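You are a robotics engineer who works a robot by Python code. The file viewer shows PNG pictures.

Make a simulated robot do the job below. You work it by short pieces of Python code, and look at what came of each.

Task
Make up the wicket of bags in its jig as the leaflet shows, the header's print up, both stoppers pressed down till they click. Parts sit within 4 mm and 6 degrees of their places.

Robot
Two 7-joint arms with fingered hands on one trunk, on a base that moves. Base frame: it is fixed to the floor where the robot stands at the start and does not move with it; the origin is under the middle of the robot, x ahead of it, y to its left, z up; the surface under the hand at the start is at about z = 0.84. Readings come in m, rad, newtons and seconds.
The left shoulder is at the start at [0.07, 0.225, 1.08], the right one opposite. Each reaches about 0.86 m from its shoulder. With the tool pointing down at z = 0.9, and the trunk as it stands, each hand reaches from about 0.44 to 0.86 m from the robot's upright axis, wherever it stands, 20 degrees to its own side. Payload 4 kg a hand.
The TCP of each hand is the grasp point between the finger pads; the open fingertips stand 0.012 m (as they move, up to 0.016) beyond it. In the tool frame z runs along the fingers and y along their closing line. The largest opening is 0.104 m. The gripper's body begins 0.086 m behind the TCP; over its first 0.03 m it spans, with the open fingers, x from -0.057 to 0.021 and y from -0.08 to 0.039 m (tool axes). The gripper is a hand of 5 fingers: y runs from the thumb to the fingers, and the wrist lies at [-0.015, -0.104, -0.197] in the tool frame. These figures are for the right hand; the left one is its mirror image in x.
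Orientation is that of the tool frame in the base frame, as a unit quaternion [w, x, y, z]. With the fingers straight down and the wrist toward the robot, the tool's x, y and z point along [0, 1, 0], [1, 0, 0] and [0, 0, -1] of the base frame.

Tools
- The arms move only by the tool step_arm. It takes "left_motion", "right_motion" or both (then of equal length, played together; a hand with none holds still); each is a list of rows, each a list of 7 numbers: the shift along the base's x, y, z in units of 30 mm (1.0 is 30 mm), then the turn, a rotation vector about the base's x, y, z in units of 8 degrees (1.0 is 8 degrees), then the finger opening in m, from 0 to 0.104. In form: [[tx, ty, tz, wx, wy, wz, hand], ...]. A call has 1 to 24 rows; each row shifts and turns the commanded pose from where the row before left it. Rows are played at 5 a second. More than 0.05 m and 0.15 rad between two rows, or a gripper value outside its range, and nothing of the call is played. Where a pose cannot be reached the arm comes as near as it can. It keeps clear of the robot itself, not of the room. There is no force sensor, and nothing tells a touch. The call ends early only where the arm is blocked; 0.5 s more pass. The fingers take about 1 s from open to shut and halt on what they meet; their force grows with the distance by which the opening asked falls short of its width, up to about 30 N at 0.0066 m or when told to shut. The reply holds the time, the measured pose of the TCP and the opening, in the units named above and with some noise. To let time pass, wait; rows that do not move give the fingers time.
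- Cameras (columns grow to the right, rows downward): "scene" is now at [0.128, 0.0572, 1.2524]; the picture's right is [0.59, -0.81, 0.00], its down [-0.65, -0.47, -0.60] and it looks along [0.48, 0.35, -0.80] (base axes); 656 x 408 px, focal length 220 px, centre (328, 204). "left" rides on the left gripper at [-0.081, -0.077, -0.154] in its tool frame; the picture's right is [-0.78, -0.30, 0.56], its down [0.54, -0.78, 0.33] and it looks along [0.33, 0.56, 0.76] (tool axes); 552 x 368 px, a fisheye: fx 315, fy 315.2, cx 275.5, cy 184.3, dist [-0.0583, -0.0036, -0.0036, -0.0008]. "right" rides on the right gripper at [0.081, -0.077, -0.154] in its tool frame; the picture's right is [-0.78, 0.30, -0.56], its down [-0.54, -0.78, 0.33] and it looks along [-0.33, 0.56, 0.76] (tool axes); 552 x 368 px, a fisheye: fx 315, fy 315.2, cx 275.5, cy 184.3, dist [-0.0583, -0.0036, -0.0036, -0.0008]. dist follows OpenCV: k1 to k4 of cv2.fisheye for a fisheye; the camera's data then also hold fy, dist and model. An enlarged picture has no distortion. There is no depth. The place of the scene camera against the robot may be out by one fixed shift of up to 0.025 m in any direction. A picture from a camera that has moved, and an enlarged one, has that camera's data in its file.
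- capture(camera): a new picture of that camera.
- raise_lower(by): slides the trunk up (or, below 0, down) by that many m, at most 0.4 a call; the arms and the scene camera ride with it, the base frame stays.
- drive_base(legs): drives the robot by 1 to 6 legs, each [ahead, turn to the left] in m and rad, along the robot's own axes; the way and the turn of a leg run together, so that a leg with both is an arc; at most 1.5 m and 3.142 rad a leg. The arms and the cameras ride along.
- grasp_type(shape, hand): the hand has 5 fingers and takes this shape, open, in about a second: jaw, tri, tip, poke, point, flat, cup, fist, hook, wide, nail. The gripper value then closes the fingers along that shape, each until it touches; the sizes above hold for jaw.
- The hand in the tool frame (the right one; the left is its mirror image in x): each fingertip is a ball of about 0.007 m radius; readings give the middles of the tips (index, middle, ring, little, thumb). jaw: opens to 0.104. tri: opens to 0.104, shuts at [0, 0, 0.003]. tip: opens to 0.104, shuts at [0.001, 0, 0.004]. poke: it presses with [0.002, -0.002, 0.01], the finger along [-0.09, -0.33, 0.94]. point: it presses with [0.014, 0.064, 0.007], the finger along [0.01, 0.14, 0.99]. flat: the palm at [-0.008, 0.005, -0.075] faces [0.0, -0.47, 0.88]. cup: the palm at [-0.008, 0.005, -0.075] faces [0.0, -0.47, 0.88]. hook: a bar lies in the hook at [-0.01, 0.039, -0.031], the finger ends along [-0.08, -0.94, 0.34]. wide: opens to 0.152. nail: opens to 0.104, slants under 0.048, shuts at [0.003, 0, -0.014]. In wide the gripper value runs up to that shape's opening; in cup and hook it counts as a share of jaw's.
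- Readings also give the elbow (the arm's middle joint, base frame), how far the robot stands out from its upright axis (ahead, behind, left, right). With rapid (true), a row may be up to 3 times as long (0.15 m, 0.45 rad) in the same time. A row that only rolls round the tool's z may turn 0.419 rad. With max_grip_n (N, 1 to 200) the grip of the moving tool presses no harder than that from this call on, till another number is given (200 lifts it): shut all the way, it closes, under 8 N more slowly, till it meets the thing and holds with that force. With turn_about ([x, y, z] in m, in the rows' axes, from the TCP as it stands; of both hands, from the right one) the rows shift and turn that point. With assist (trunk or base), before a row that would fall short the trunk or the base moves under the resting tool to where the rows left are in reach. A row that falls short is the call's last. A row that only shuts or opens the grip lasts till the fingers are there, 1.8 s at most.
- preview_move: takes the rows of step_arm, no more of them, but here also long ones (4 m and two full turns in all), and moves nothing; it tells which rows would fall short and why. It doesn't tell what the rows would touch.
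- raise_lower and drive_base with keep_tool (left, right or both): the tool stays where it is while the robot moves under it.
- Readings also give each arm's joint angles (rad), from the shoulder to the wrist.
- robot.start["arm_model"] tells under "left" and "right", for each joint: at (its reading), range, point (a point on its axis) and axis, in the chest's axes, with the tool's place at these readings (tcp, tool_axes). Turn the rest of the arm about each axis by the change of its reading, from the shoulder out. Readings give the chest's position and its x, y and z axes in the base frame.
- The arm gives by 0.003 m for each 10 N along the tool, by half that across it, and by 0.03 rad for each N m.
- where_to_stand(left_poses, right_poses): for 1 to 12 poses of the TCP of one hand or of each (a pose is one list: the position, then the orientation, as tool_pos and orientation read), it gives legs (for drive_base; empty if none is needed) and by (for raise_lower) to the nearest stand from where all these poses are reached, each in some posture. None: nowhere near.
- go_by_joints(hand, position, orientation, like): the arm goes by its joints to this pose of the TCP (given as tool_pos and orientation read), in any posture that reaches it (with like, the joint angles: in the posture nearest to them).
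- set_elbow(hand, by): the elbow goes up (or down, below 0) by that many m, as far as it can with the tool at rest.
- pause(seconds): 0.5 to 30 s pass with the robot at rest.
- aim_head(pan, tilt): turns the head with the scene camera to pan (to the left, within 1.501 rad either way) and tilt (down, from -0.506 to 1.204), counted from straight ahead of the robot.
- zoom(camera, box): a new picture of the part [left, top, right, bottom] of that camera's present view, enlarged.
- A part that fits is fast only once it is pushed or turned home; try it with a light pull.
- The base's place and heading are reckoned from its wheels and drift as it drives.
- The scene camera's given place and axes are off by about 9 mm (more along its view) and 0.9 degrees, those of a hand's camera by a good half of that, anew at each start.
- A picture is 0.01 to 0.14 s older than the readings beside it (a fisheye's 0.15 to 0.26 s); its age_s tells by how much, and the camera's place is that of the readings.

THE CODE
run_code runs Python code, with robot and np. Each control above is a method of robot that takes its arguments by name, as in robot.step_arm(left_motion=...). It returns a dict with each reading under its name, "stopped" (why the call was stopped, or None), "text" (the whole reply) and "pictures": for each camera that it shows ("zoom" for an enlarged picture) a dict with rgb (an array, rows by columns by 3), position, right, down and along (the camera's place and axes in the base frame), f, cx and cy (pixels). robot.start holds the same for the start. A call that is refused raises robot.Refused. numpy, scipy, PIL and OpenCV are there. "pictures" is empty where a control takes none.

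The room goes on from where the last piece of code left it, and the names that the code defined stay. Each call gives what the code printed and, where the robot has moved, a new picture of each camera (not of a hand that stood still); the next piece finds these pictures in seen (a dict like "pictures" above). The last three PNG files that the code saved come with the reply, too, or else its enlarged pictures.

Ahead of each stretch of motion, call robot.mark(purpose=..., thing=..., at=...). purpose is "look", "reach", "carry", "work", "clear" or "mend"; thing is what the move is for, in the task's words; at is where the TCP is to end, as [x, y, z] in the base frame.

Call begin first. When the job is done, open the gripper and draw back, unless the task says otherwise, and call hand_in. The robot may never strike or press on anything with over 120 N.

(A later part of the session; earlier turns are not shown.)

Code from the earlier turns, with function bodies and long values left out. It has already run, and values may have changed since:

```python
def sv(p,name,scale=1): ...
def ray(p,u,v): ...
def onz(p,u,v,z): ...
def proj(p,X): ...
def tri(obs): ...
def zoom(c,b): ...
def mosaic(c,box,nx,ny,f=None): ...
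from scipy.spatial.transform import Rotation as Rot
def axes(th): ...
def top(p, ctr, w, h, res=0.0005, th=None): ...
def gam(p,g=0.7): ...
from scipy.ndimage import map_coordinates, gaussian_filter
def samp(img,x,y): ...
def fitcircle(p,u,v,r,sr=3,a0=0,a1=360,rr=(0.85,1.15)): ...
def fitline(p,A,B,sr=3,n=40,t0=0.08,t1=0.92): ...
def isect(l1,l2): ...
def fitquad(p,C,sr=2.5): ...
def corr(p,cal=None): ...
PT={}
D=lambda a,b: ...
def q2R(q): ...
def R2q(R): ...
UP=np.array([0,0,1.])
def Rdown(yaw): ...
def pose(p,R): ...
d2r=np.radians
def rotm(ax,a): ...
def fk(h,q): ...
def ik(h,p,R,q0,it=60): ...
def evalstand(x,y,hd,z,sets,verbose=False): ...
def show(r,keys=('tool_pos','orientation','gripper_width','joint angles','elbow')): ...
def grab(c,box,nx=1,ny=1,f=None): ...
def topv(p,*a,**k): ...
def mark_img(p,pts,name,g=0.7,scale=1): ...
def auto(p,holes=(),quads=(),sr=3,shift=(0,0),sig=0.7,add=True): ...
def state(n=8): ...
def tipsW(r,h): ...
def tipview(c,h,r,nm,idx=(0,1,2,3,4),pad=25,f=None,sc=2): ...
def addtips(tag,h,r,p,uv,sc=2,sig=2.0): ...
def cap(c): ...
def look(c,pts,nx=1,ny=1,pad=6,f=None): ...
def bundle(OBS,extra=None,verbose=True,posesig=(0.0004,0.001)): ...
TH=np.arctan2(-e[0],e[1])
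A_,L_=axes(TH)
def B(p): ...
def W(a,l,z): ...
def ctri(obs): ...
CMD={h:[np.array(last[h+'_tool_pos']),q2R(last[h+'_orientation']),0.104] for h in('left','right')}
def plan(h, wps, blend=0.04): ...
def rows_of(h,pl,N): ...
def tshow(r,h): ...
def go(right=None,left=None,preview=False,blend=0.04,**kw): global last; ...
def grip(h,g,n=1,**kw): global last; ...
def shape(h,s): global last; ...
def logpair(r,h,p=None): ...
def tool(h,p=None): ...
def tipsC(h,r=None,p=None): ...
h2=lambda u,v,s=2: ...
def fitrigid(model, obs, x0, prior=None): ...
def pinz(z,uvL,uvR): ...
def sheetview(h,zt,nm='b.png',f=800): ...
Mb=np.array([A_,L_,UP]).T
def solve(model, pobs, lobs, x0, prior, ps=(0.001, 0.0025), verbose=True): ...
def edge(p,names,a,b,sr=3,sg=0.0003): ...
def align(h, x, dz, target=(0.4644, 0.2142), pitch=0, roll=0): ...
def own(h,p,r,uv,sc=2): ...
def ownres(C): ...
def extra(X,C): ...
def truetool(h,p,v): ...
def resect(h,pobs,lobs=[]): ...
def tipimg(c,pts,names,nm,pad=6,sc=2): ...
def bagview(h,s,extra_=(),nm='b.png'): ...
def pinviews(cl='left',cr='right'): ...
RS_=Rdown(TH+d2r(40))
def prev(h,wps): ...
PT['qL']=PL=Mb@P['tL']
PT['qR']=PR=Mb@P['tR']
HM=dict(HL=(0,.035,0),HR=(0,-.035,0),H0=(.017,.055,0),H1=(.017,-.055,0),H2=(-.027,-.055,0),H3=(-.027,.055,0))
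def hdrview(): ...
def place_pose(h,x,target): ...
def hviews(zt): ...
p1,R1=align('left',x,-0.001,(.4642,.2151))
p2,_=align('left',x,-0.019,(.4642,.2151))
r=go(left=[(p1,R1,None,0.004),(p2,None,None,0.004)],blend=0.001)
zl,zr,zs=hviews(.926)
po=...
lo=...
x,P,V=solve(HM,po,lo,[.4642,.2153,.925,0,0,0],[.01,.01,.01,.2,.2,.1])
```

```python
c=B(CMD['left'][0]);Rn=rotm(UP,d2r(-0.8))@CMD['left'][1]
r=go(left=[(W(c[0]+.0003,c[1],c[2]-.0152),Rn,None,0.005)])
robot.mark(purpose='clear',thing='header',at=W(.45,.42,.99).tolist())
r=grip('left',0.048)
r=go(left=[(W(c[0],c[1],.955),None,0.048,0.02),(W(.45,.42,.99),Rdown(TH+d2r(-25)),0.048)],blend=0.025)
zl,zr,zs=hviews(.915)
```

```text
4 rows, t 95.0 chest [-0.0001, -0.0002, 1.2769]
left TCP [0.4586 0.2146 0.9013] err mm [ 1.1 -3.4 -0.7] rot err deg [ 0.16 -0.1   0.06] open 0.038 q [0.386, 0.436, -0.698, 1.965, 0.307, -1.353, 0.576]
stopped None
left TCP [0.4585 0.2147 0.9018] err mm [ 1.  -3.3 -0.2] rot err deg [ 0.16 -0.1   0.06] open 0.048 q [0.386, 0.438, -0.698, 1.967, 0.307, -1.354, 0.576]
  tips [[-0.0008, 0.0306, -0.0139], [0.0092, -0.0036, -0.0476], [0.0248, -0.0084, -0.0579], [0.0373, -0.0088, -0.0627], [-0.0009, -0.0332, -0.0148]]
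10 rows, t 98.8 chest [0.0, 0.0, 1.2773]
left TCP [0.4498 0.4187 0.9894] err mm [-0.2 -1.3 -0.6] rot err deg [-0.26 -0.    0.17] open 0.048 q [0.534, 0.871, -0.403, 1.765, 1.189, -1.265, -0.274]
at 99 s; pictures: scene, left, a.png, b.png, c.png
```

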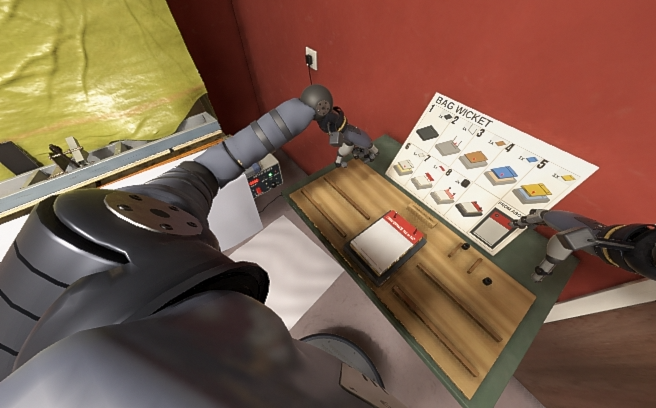

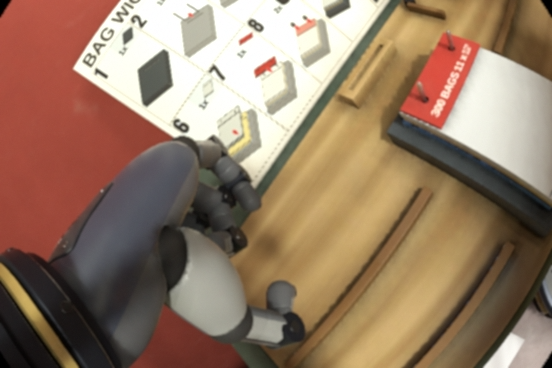

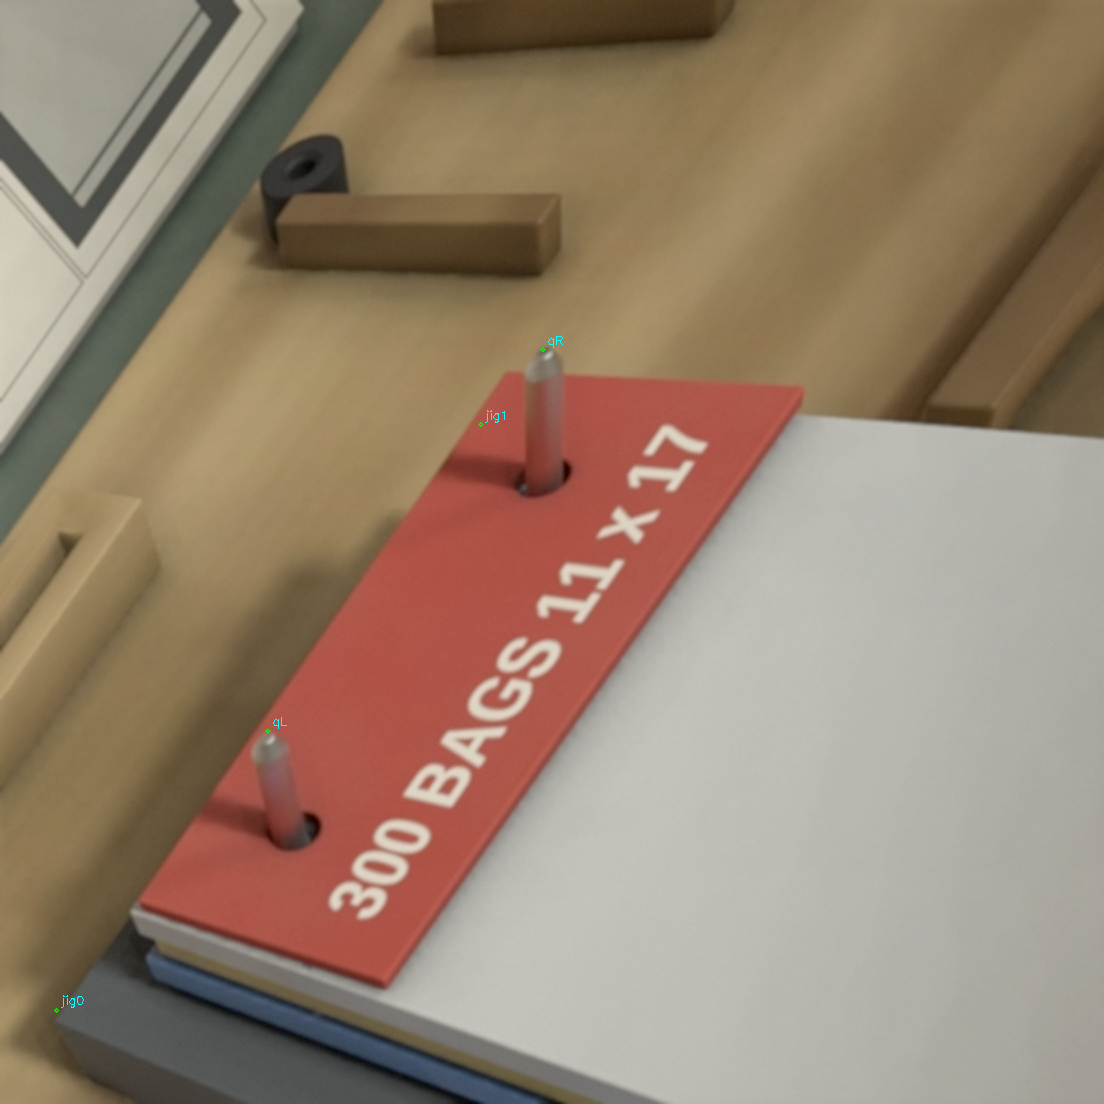

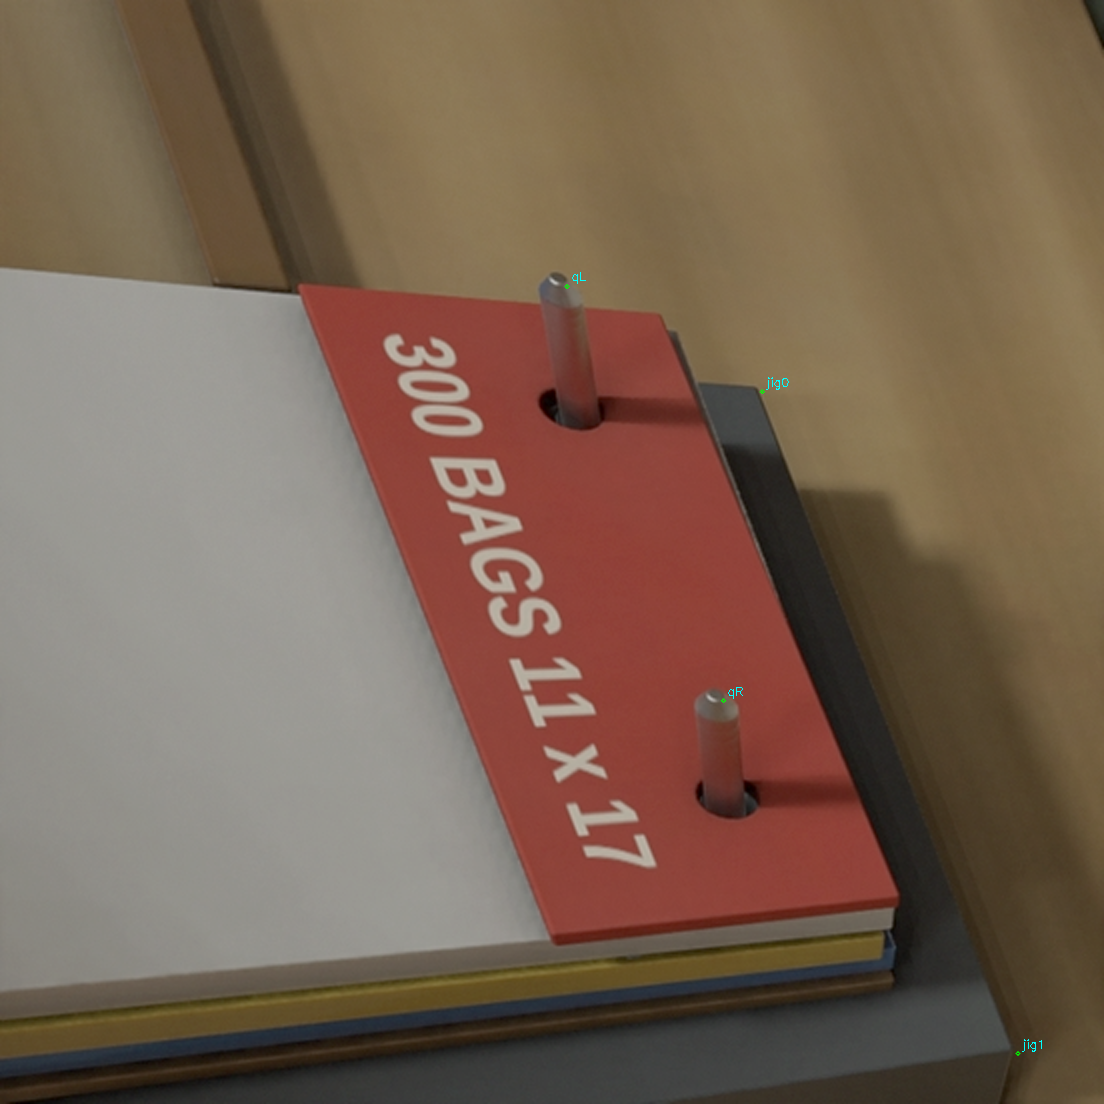

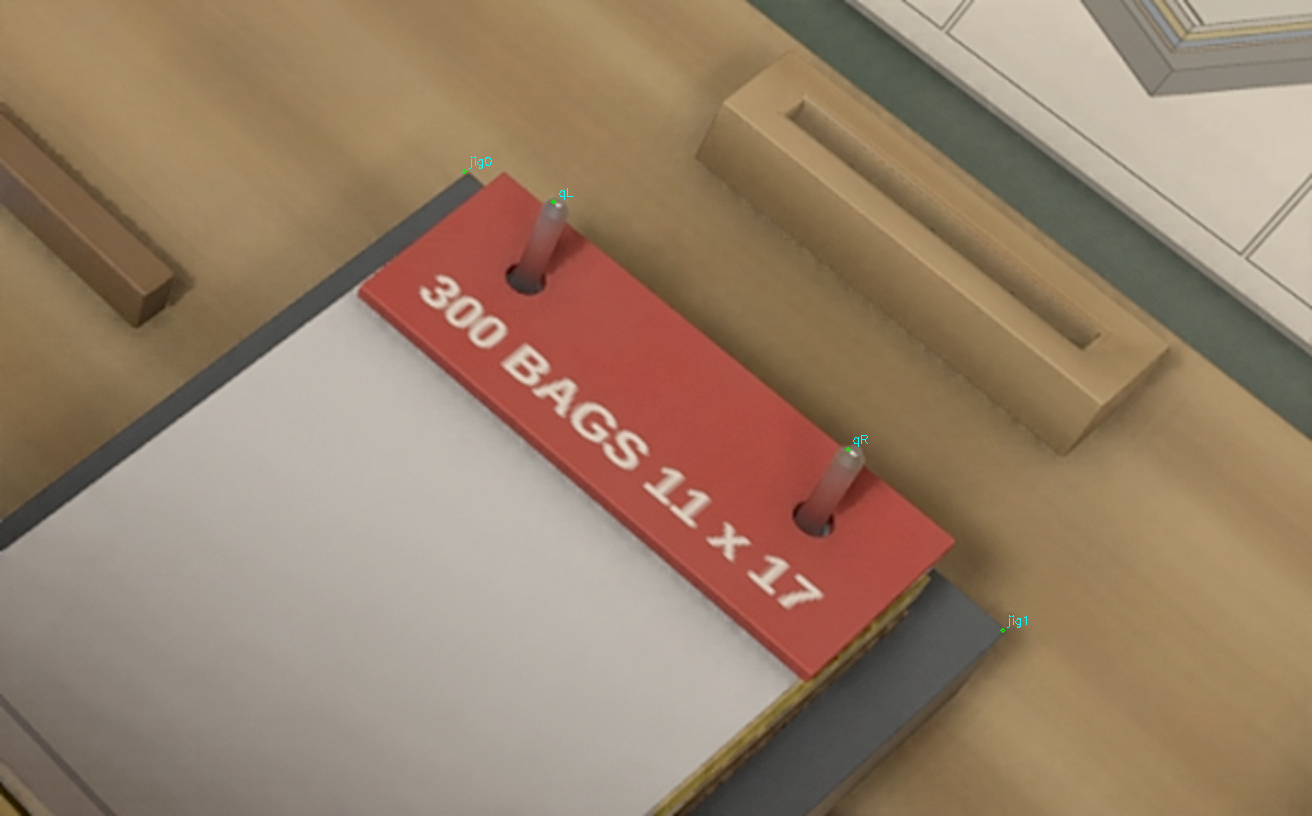

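```python
po=[('HL',zl,*h2(293,831),.0005),('HR',zl,*h2(544,478),.0005),('H1',zl,*h2(508,372)),('H2',zl,*h2(804,387)),('H3',zl,*h2(386,974),.0005),('H0',zl,*h2(139,898),.0005),('jig0',zl,*h2(55,1019),.0005),('tL',zl,*h2(270,736)),('tR',zl,*h2(545,353)),('st1',zl,*h2(303,166),.0006),
 ('HL',zr,*h2(571,408)),('HR',zr,*h2(728,797)),('H1',zr,*h2(899,895)),('H2',zr,*h2(555,936)),('H3',zr,*h2(299,283)),('H0',zr,*h2(662,315)),('jig1',zr,*h2(1009,1049),.0005),('jig0',zr,*h2(757,385)),('tL',zr,*h2(558,278)),('tR',zr,*h2(716,695)),
 ('HL',zs,*h2(525,279)),('HR',zs,*h2(813,519)),('H1',zs,*h2(956,541)),('H0',zs,*h2(504,171)),('H3',zs,*h2(358,288),.0005),('jig1',zs,*h2(1004,631)),('jig0',zs,*h2(468,172)),('tL',zs,*h2(556,202)),('tR',zs,*h2(851,450))]
x,P,V=solve({**HM,'tL':lambda x:(x[6],.035+x[7],x[8]),'tR':lambda x:(x[9],-.035+x[7],x[8])},po,[],[.4645,.215,.908,0,0,0,0,0,.025,0],[.005]*3+[.05]*3+[.005]*4);print(P)
PT['qL']=PL=Mb@P['tL'];PT['qR']=PR=Mb@P['tR'];HZ=x[2]
for n in('HL','HR','H0','H1','H2','H3'): PT['F'+n]=Mb@P[n]
z1=look('right',['st1'],pad=28);z2=look('right',['st2'],pad=28)
mark_img(z1,{'s':proj(corr(z1),PT['st1'])},'a.png',g=.45,scale=1.5);mark_img(z2,{'s':proj(corr(z2),PT['st2'])},'b.png',g=.45,scale=1.5)
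zs=look('scene',['st1','st2'],pad=12);mark_img(zs,{n:proj(corr(zs),PT[n]) for n in('st1','st2')},'c.png',g=.45,scale=2)
Vr=V
```

```text
pose [0.4646 0.2144 0.9075] rot(a,l,z) deg [-0.01 -0.07  1.27] [ 0.0001  0.0006  0.0262 -0.0011] sd [0.2 0.2 0.4] [0.21 0.46 0.14]
 res(sig) HL/l:1.2,-0.6 HR/l:-0.1,0.5 H1/l:0.6,0.9 H2/l:0.1,-0.2 H3/l:-1.0,-0.3 H0/l:0.1,0.0 jig0/l:0.8,0.0 tL/l:-0.1,0.1 tR/l:-0.7,-0.2 st1/l:-0.4,-0.4 HL/r:0.8,0.9 HR/r:-0.0,0.6 H1/r:1.1,0.6 H2/r:-0.5,-1.1 H3/r:-0.0,-0.4 H0/r:-0.8,0.0 jig1/r:-0.2,0.8 jig0/r:0.3,-0.5 tL/r:-0.1,-0.3 tR/r:-0.4,-0.2 HL/s:0.1,-0.2 HR/s:-0.2,-0.4 H1/s:-0.3,-0.5 H0/s:-0.1,-0.5 H3/s:-0.6,0.4 jig1/s:0.5,0.7 jig0/s:-0.5,-0.2 tL/s:0.4,0.3 tR/s:0.5,0.5
 cam left [ 0.5 -0.8  0.1] [-0.08 -0.04  0.  ]
 cam right [ 0.3 -0.7  0.3] [-0.08 -0.04  0.  ]
 cam scene [-0.2 -0.1  0.2] [0.02 0.02 0.05]
{'HL': array([0.4638, 0.2494, 0.9075]), 'HR': array([0.4653, 0.1794, 0.9075]), 'H0': array([0.4803, 0.2698, 0.9075]), 'H1': array([0.4828, 0.1598, 0.9076]), 'H2': array([0.4388, 0.1588, 0.9075]), 'H3': array([0.4363, 0.2688, 0.9075]), 'tL': array([0.4638, 0.25  , 0.9338]), 'tR': array([0.4642, 0.18  , 0.9338])}
at 99 s; pictures: a.png, b.png, c.png
```

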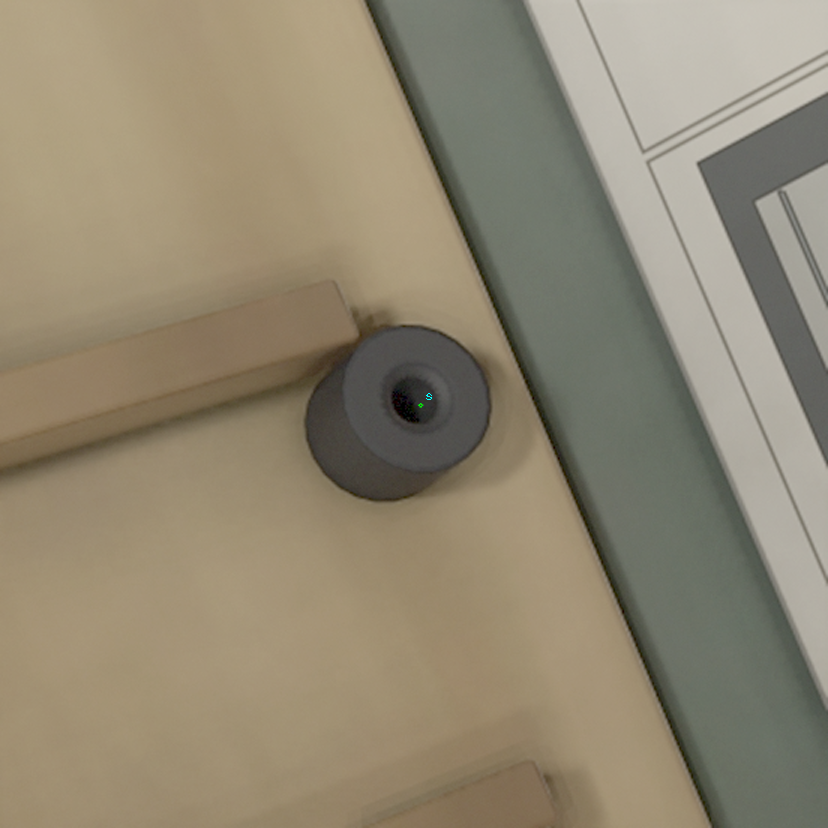

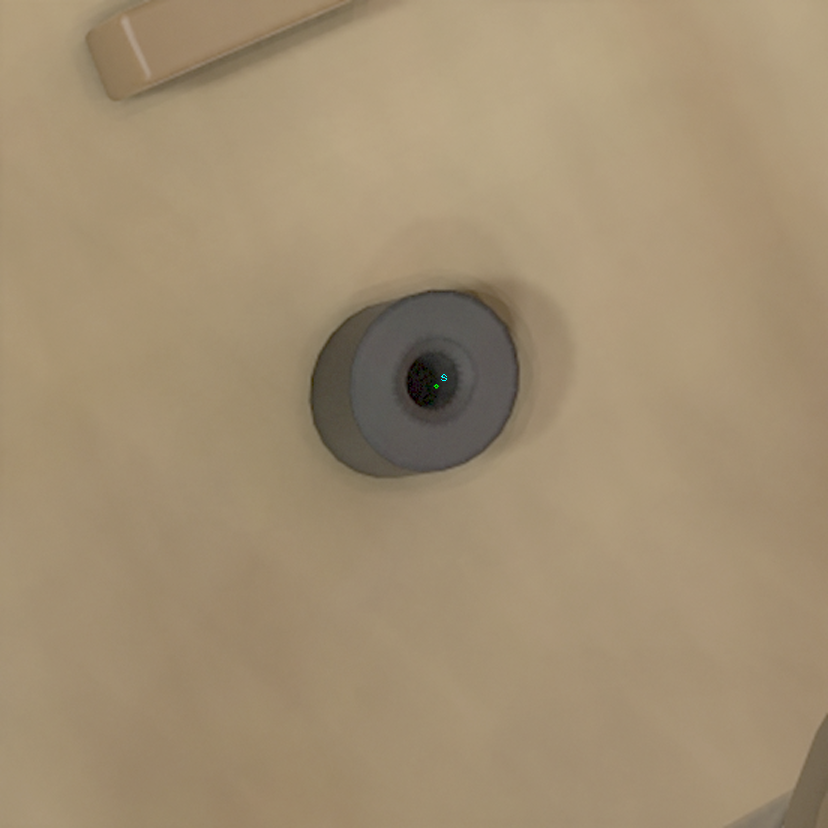

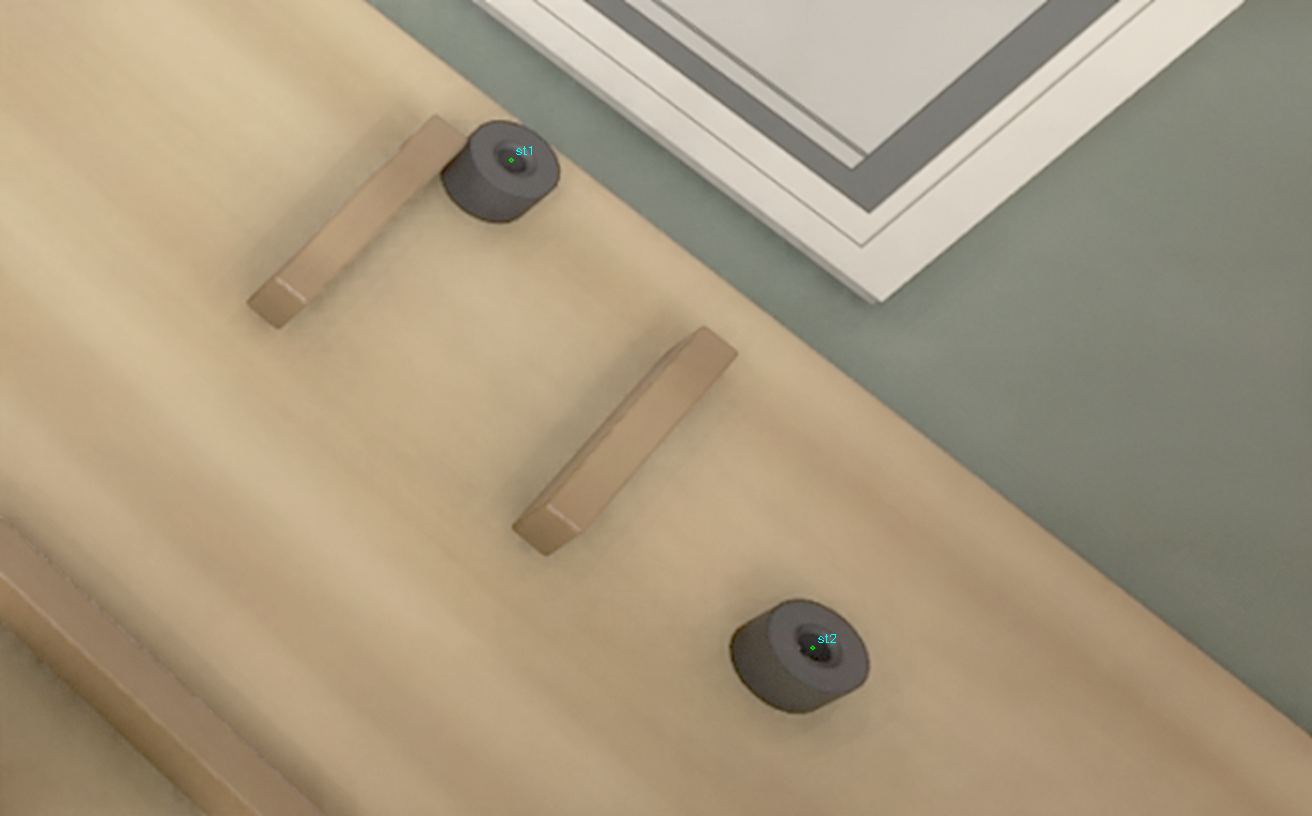

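```python
def applyV(p,v):
    c=corr(p);Rv=Rot.from_rotvec(v[3:]).as_matrix();c=dict(c);c['position']=c['position']+v[:3]
    for k in('right','down','along'): c[k]=Rv@c[k]
    return c
def cylfit(p,X,v=np.zeros(6),zb=0.848,nm=None):
    tv=topv(p,X,0.05,0.05,res=0.0001);c=applyV(tv,v);uv=proj(c,X)
    a=fitcircle(gam(tv,.5),*uv,88,8,rr=(.9,1.1));top_=onz(c,a[0],a[1],X[2]);rad=np.linalg.norm(onz(c,a[0]+a[2],a[1],X[2])-top_)
    ub=proj(c,top_*[1,1,0]+zb*UP);d=ub-a[:2];ang=np.degrees(np.arctan2(d[1],d[0]))
    g=gam(tv,.5);img=gaussian_filter(np.sqrt(g['rgb'].astype(float)),(1,1,0));t=np.radians(np.linspace(ang-70,ang+70,50));best=[]
    for hh in np.arange(0.008,0.02,0.0001):
        C=top_-hh*UP;u=proj(c,C);rr=np.linalg.norm(proj(c,C+rad*A_)-u)
        best.append((np.mean(np.linalg.norm(samp(img,u[0]+(rr+2)*np.cos(t),u[1]+(rr+2)*np.sin(t))-samp(img,u[0]+(rr-2)*np.cos(t),u[1]+(rr-2)*np.sin(t)),axis=1)),hh))
    print(p['cam'],B(top_),'dia',round(2000*rad,1),'height',round(max(best)[1]*1000,1));return top_
for n,zz in(('st1',z1),('st2',z2)):
    a=cylfit(zz,PT[n]+0.001*UP,Vr['right']);b=cylfit(zs,PT[n]+0.001*UP,Vr['scene']);PT[n]=(2*a+b)/3
```

```text
right [0.5868 0.0671 0.8618] dia 17.8 height 12.8
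scene [0.5861 0.0677 0.8618] dia 17.7 height 12.5
right [ 0.5394 -0.0241  0.8618] dia 17.8 height 13.1
scene [ 0.5387 -0.0236  0.8618] dia 17.3 height 12.6
at 99 s; pictures: none, as the robot has not moved
```

```python
s2=B(PT['st2']);s1=B(PT['st1'])
robot.mark(purpose='reach',thing='first stopper',at=W(s2[0],s2[1],.861).tolist())
r=shape('right','tri')
r=go(right=[(W(s2[0]-.001,s2[1]+.002,.93),RS_,0.045),(W(s2[0]-.001,s2[1]+.002,.879),RS_,0.034,0.018)])
print(r['right_fingertips'])
def stview(n,nm='a.png',pad=30):
    tp=tipsC('right');z=look('right',[n,tp[0],tp[1],tp[4]],pad=pad)
    mark_img(z,{**({n:proj(corr(z),PT[n])} if isinstance(n,str) else {}),**{f't{i}':proj(corr(z),tp[i]) for i in (0,1,4)}},nm,g=.5,scale=2);return z,tp
z,tp=stview('st2');print([B(x) for x in tp])
zs=tipimg('scene',[tp[0],tp[1],tp[4]],['st2'],'c.png',pad=16)
```

```text
right TCP [ 0.5299 -0.0014  1.03  ] err mm [-0.1 -1.4  0. ] rot err deg [-0.21 -0.14  0.04] open 0.0964 q [1.325, 0.92, -1.449, 2.089, 0.939, -1.117, 0.838]
  tips [[0.0082, 0.0591, 0.0032], [-0.0095, 0.0589, 0.004], [-0.025, -0.0067, -0.0502], [-0.0364, -0.0075, -0.056], [-0.0002, -0.0604, 0.0021]]
8 rows, t 101.9 chest [-0.0011, -0.0001, 1.2787]
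right TCP [ 0.5401 -0.0246  0.8795] err mm [ 1.9 -2.7  0.5] rot err deg [-0.16 -0.04  0.04] open 0.0336 q [1.031, 0.901, -1.545, 1.888, 0.621, -0.822, 0.867]
[[0.0088, 0.0228, 0.0042], [-0.0094, 0.0239, 0.0037], [-0.0242, -0.0075, -0.056], [-0.0365, -0.0074, -0.0633], [0.0007, -0.023, 0.0036]]
[array([ 0.5513, -0.0046,  0.8742]), array([ 0.5638, -0.0179,  0.8748]), array([ 0.5492, -0.0491,  0.9346]), array([ 0.5572, -0.0584,  0.9419]), array([ 0.5214, -0.0403,  0.8749])]
at 102 s; pictures: scene, right, a.png, c.png
```

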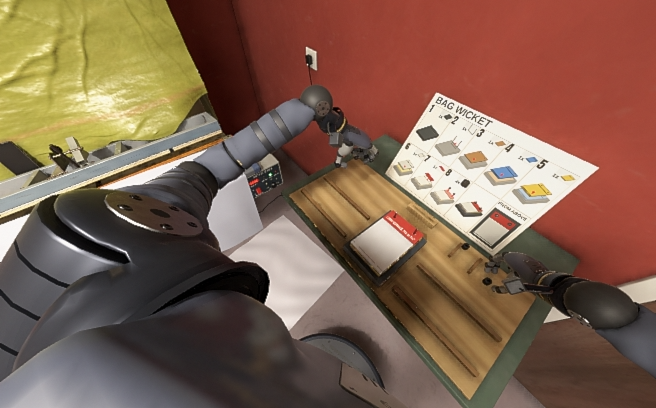

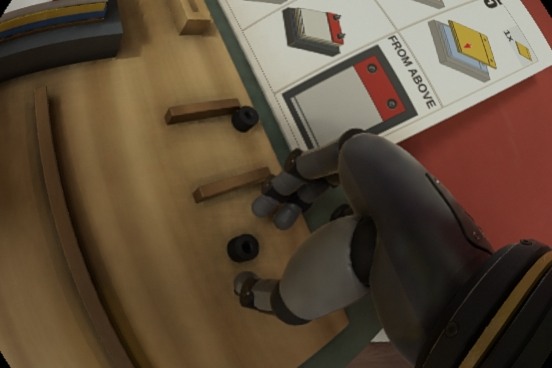

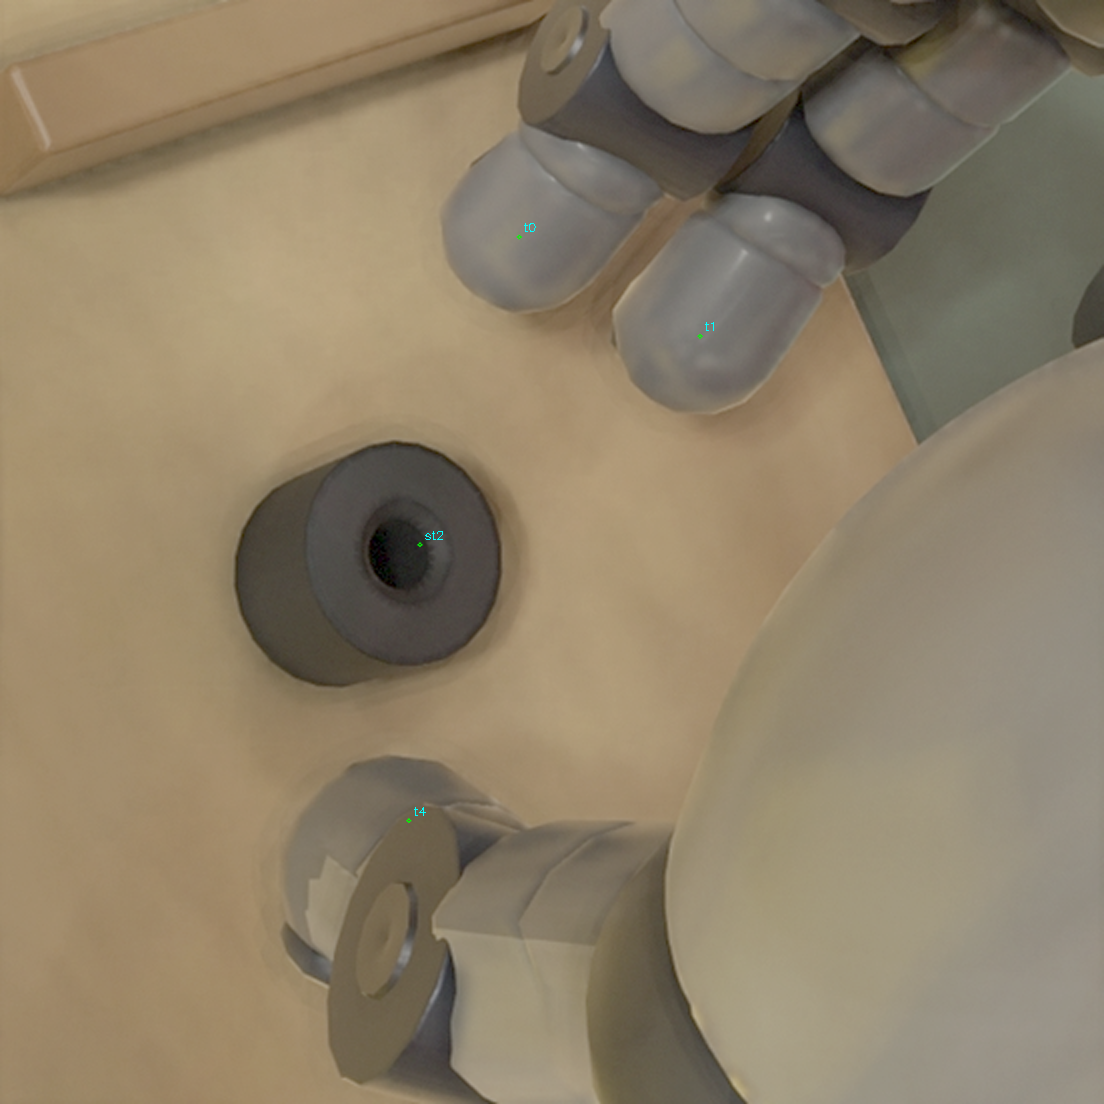

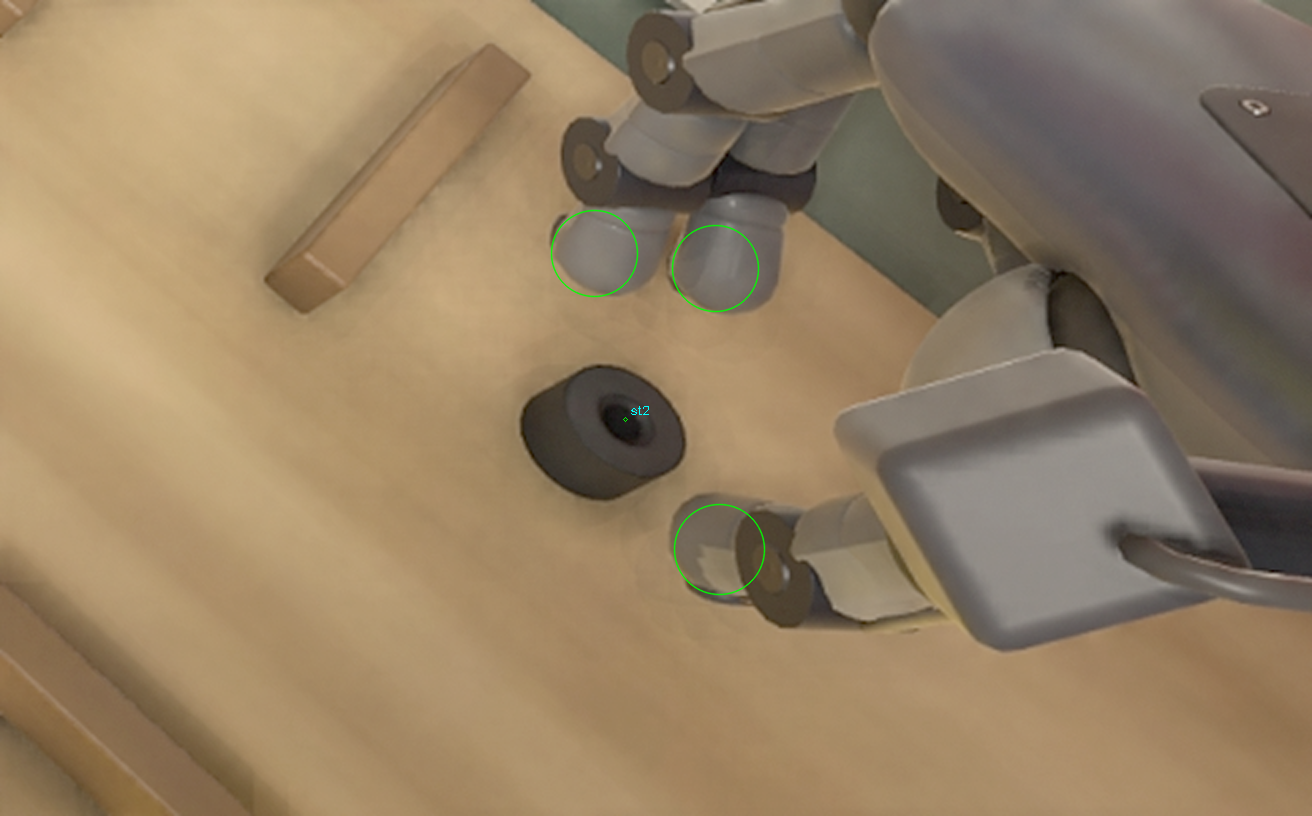

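```python
PT['st2'][2]=PT['st1'][2]=0.8612
t,R=resect('right',[('st2',z,*h2(404,553))])
c=B(CMD['right'][0]);d=np.clip(B(PT['st2'])-B(t),-.003,.003);print(d)
r=go(right=[(W(c[0]+d[0],c[1]+d[1],.872),None,None,0.008),(W(c[0]+d[0],c[1]+d[1],.8612),None,None,0.006)],blend=0.003)
r=grip('right',0.0,max_grip_n=12)
z,tp=stview('st2');print([B(x) for x in tp])
zs=tipimg('scene',[tp[0],tp[1],tp[4]],['st2'],'c.png',pad=16)
```

```text
cam delta [0.7 0.1 0.4] [ 0.01 -0.06  0.01] true TCP [ 0.5403 -0.0259  0.879 ] minus commanded mm [ 2.1 -4.  -0. ] rot [-0.26 -0.11 -0.01]
[-0.0011  0.002  -0.003 ]
3 rows, t 102.9 chest [-0.0011, -0.0002, 1.2788]
right TCP [ 0.5364 -0.0211  0.8619] err mm [-0.6 -1.2  0.7] rot err deg [-0.21 -0.14  0.04] open 0.0344 q [0.993, 0.878, -1.546, 1.857, 0.576, -0.801, 0.885]
stopped None
right TCP [ 0.5352 -0.0214  0.8618] err mm [-1.8 -1.5  0.6] rot err deg [-0.16 -0.04  0.04] open 0.0195 q [0.995, 0.88, -1.546, 1.859, 0.579, -0.803, 0.883]
  tips [[0.0087, 0.0145, 0.0034], [-0.0086, 0.0166, 0.0038], [-0.0256, -0.0073, -0.0548], [-0.0365, -0.0081, -0.0619], [0.0, -0.02, 0.0039]]
[array([ 0.5423, -0.0072,  0.8588]), array([ 0.555 , -0.0191,  0.8584]), array([ 0.5477, -0.0473,  0.9171]), array([ 0.5541, -0.0561,  0.9243]), array([ 0.5214, -0.0361,  0.8584])]
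at 104 s; pictures: scene, right, a.png, c.png
```

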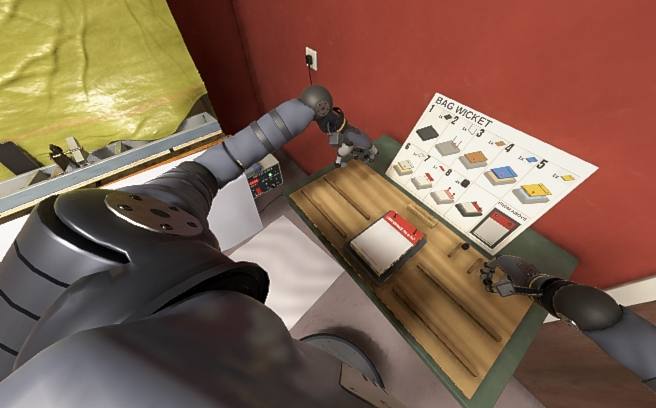

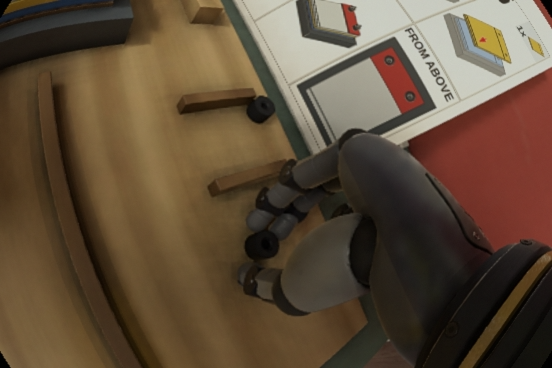

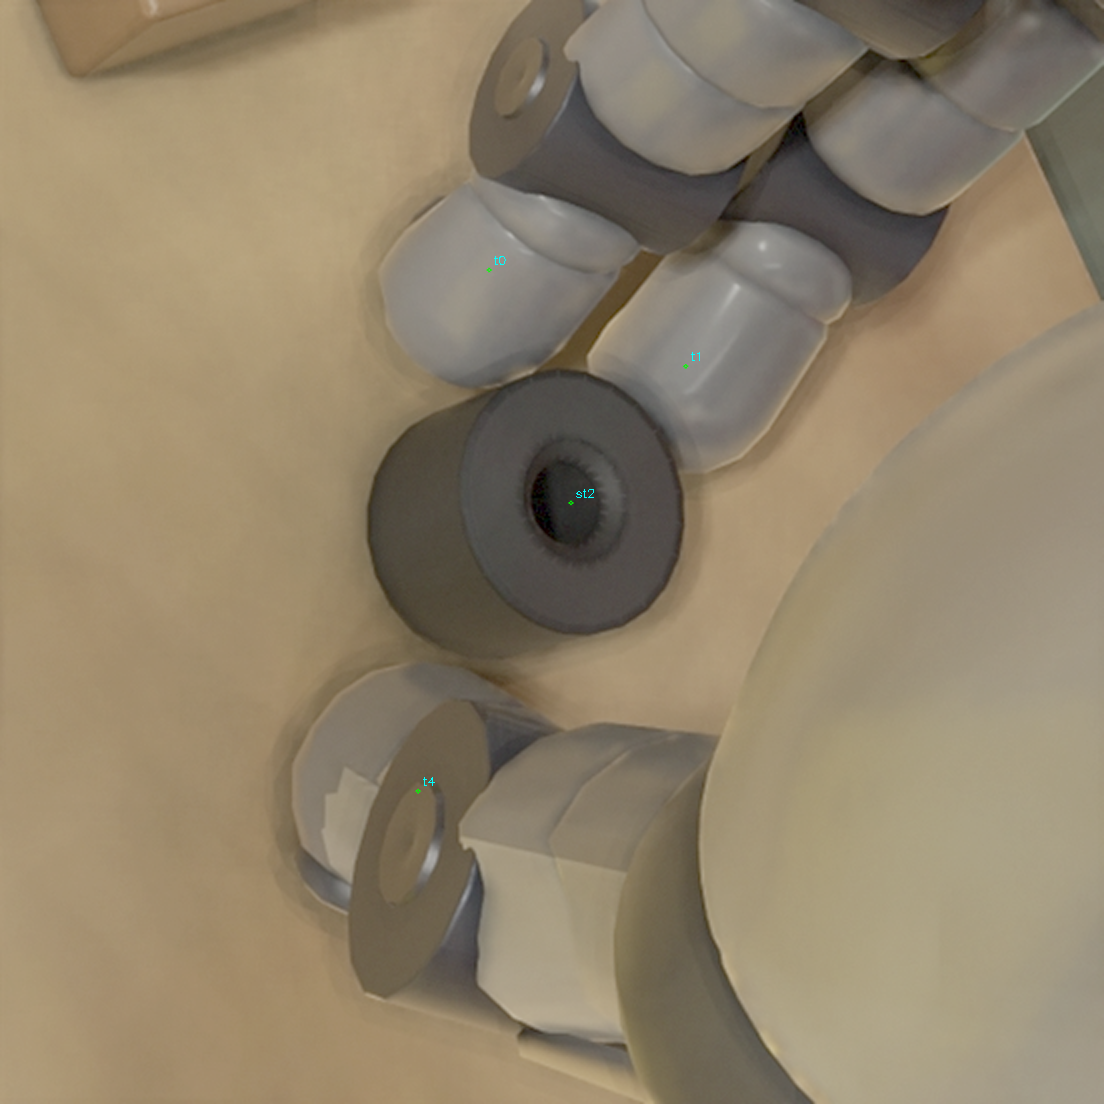

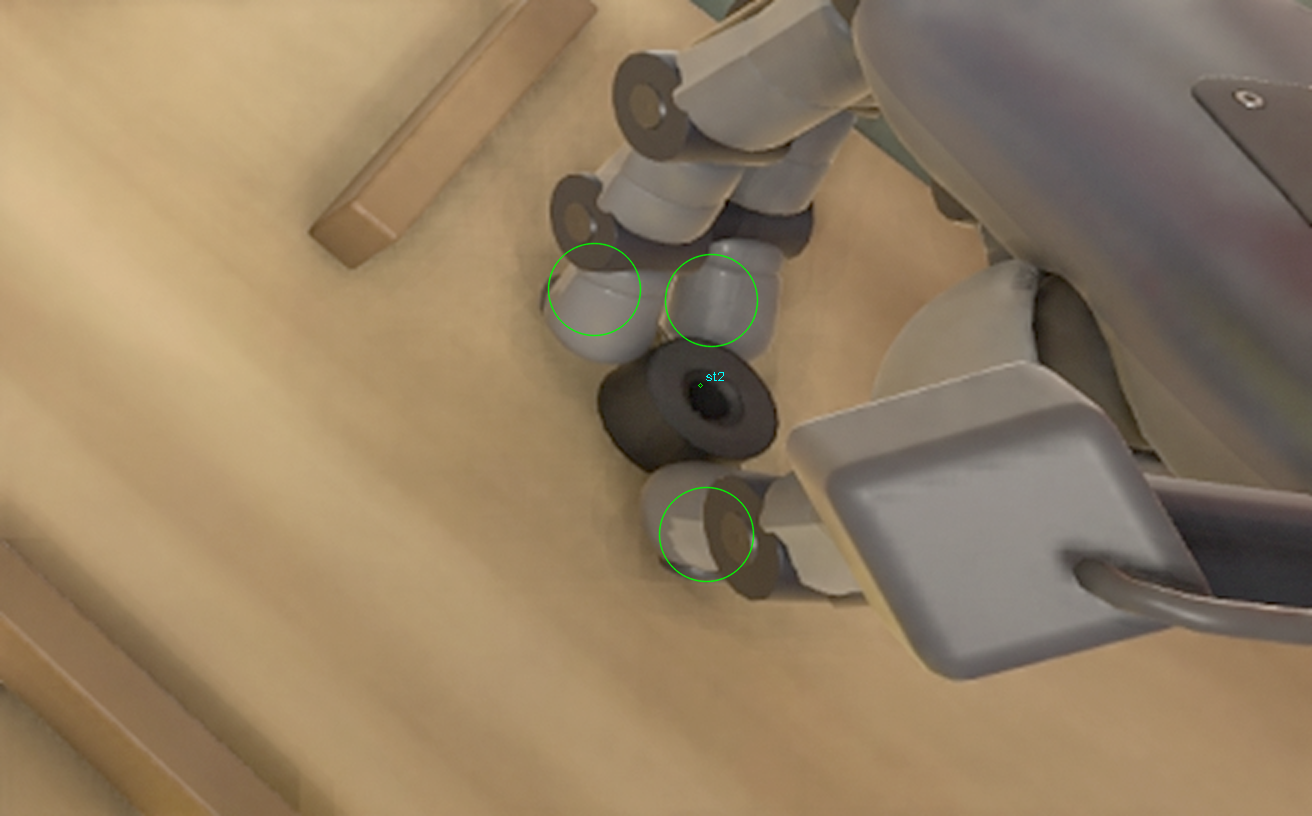

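```python
r=go(right=[(CMD['right'][0]+0.0015*UP,None,0.0,0.002)])
print(r['right_fingertips'])
z,tp=stview('st2');print([B(x) for x in tp])
zs=tipimg('scene',[tp[0],tp[1],tp[4]],['st2'],'c.png',pad=16)
```

```text
1 rows, t 104.6 chest [-0.001, -0.0002, 1.2787]
right TCP [ 0.5372 -0.0228  0.8626] err mm [ 0.2 -2.9 -0.1] rot err deg [-0.16 -0.04  0.04] open 0.0094 q [0.997, 0.881, -1.545, 1.861, 0.581, -0.803, 0.881]
[[0.0093, 0.0074, 0.0039], [-0.0091, 0.0117, 0.0035], [-0.0245, -0.0072, -0.0582], [-0.0349, -0.0078, -0.0634], [0.0014, -0.0142, 0.0033]]
[array([ 0.537 , -0.012 ,  0.8587]), array([ 0.5521, -0.0233,  0.8592]), array([ 0.5475, -0.047 ,  0.921 ]), array([ 0.5537, -0.0553,  0.9263]), array([ 0.5255, -0.0319,  0.8594])]
at 105 s; pictures: scene, right, a.png, c.png
```

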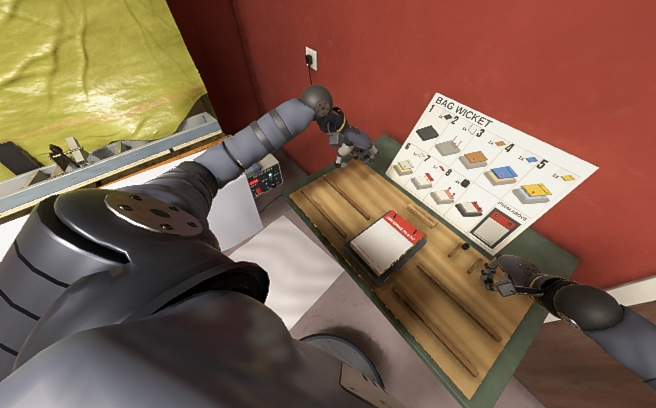

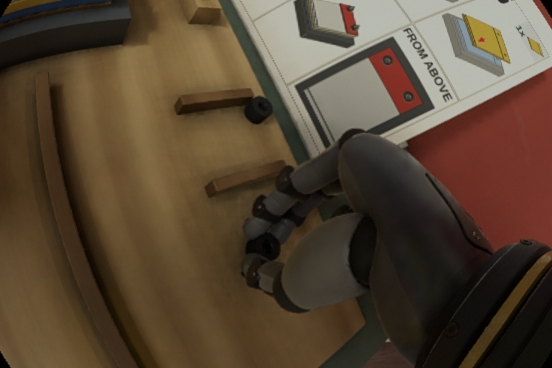

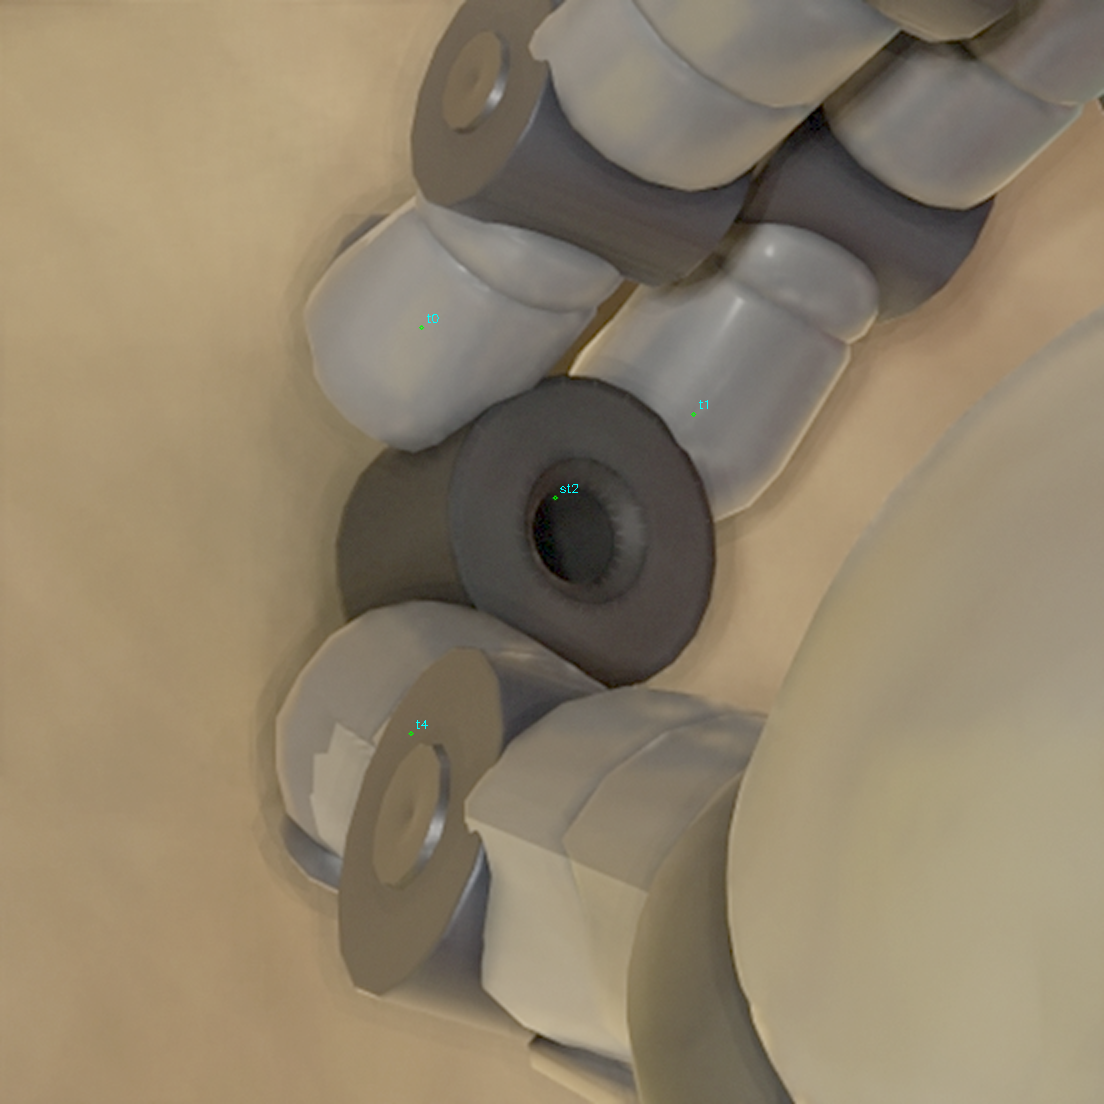

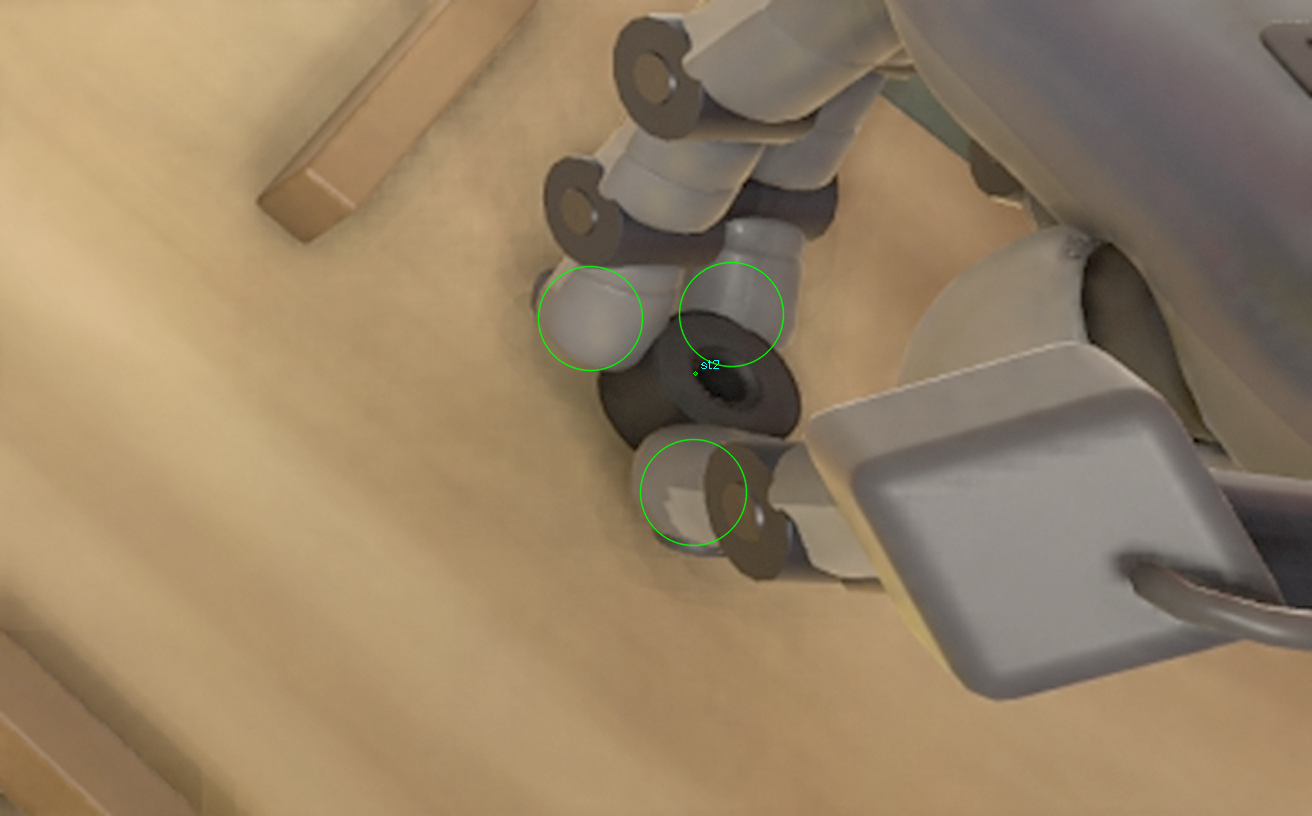

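```python
pl=B(PL);pr=B(PR)
robot.mark(purpose='carry',thing='first stopper',at=W(pl[0],pl[1],.922).tolist())
c=B(CMD['right'][0])
wp=[(W(c[0],c[1],.93),None,None,0.02),(W(.50,.10,.975),None,None,0.04),(W(pl[0]-.002,pl[1]+.005,.972),None,None,0.035),(W(pl[0]-.002,pl[1]+.005,.9545),None,None,0.008)]
assert 'every row' in go(right=wp,preview=True,blend=0.03)
r=go(right=wp,blend=0.03)
print(r['right_fingertips'])
def sviews(pin,dz=0.012):
    C=[pin+W(a,l,zz) for a in(-.02,.02) for l in(-.02,.02) for zz in(-.028,dz+.012)];N=('qL','qR','FHL','FHR','FH0','FH1','FH2','FH3')
    out=[]
    for cam,nm,sc in(('right','a.png',2),('left','b.png',2),('scene','c.png',2)):
        z=look(cam,C,pad=2);mark_img(z,{n:proj(corr(z),PT[n]) for n in N},nm,scale=sc,g=.5);out.append(z)
    return out
zr,zl,zs=sviews(PL)
```

```text
15 rows: every row is in reach
right fingertips at the last pose, as now bent (base frame): [[0.405, 0.346, 0.951], [0.422, 0.338, 0.951], [0.422, 0.313, 1.013], [0.43, 0.306, 1.019], [0.397, 0.324, 0.952]]
15 rows, t 108.1 chest [-0.0005, -0.0, 1.2787]
right TCP [0.4622 0.2537 0.9545] err mm [ 0.4 -1.3  0. ] rot err deg [-0.16 -0.04  0.04] open 0.0075 q [1.194, 0.112, -1.534, 1.6, 0.616, -1.274, 1.138]
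[[0.0092, 0.0053, 0.0023], [-0.0084, 0.0126, 0.0036], [-0.0252, -0.0053, -0.0657], [-0.0376, -0.0049, -0.0708], [0.0004, -0.0123, 0.0023]]
at 108 s; pictures: scene, right, a.png, b.png, c.png
```

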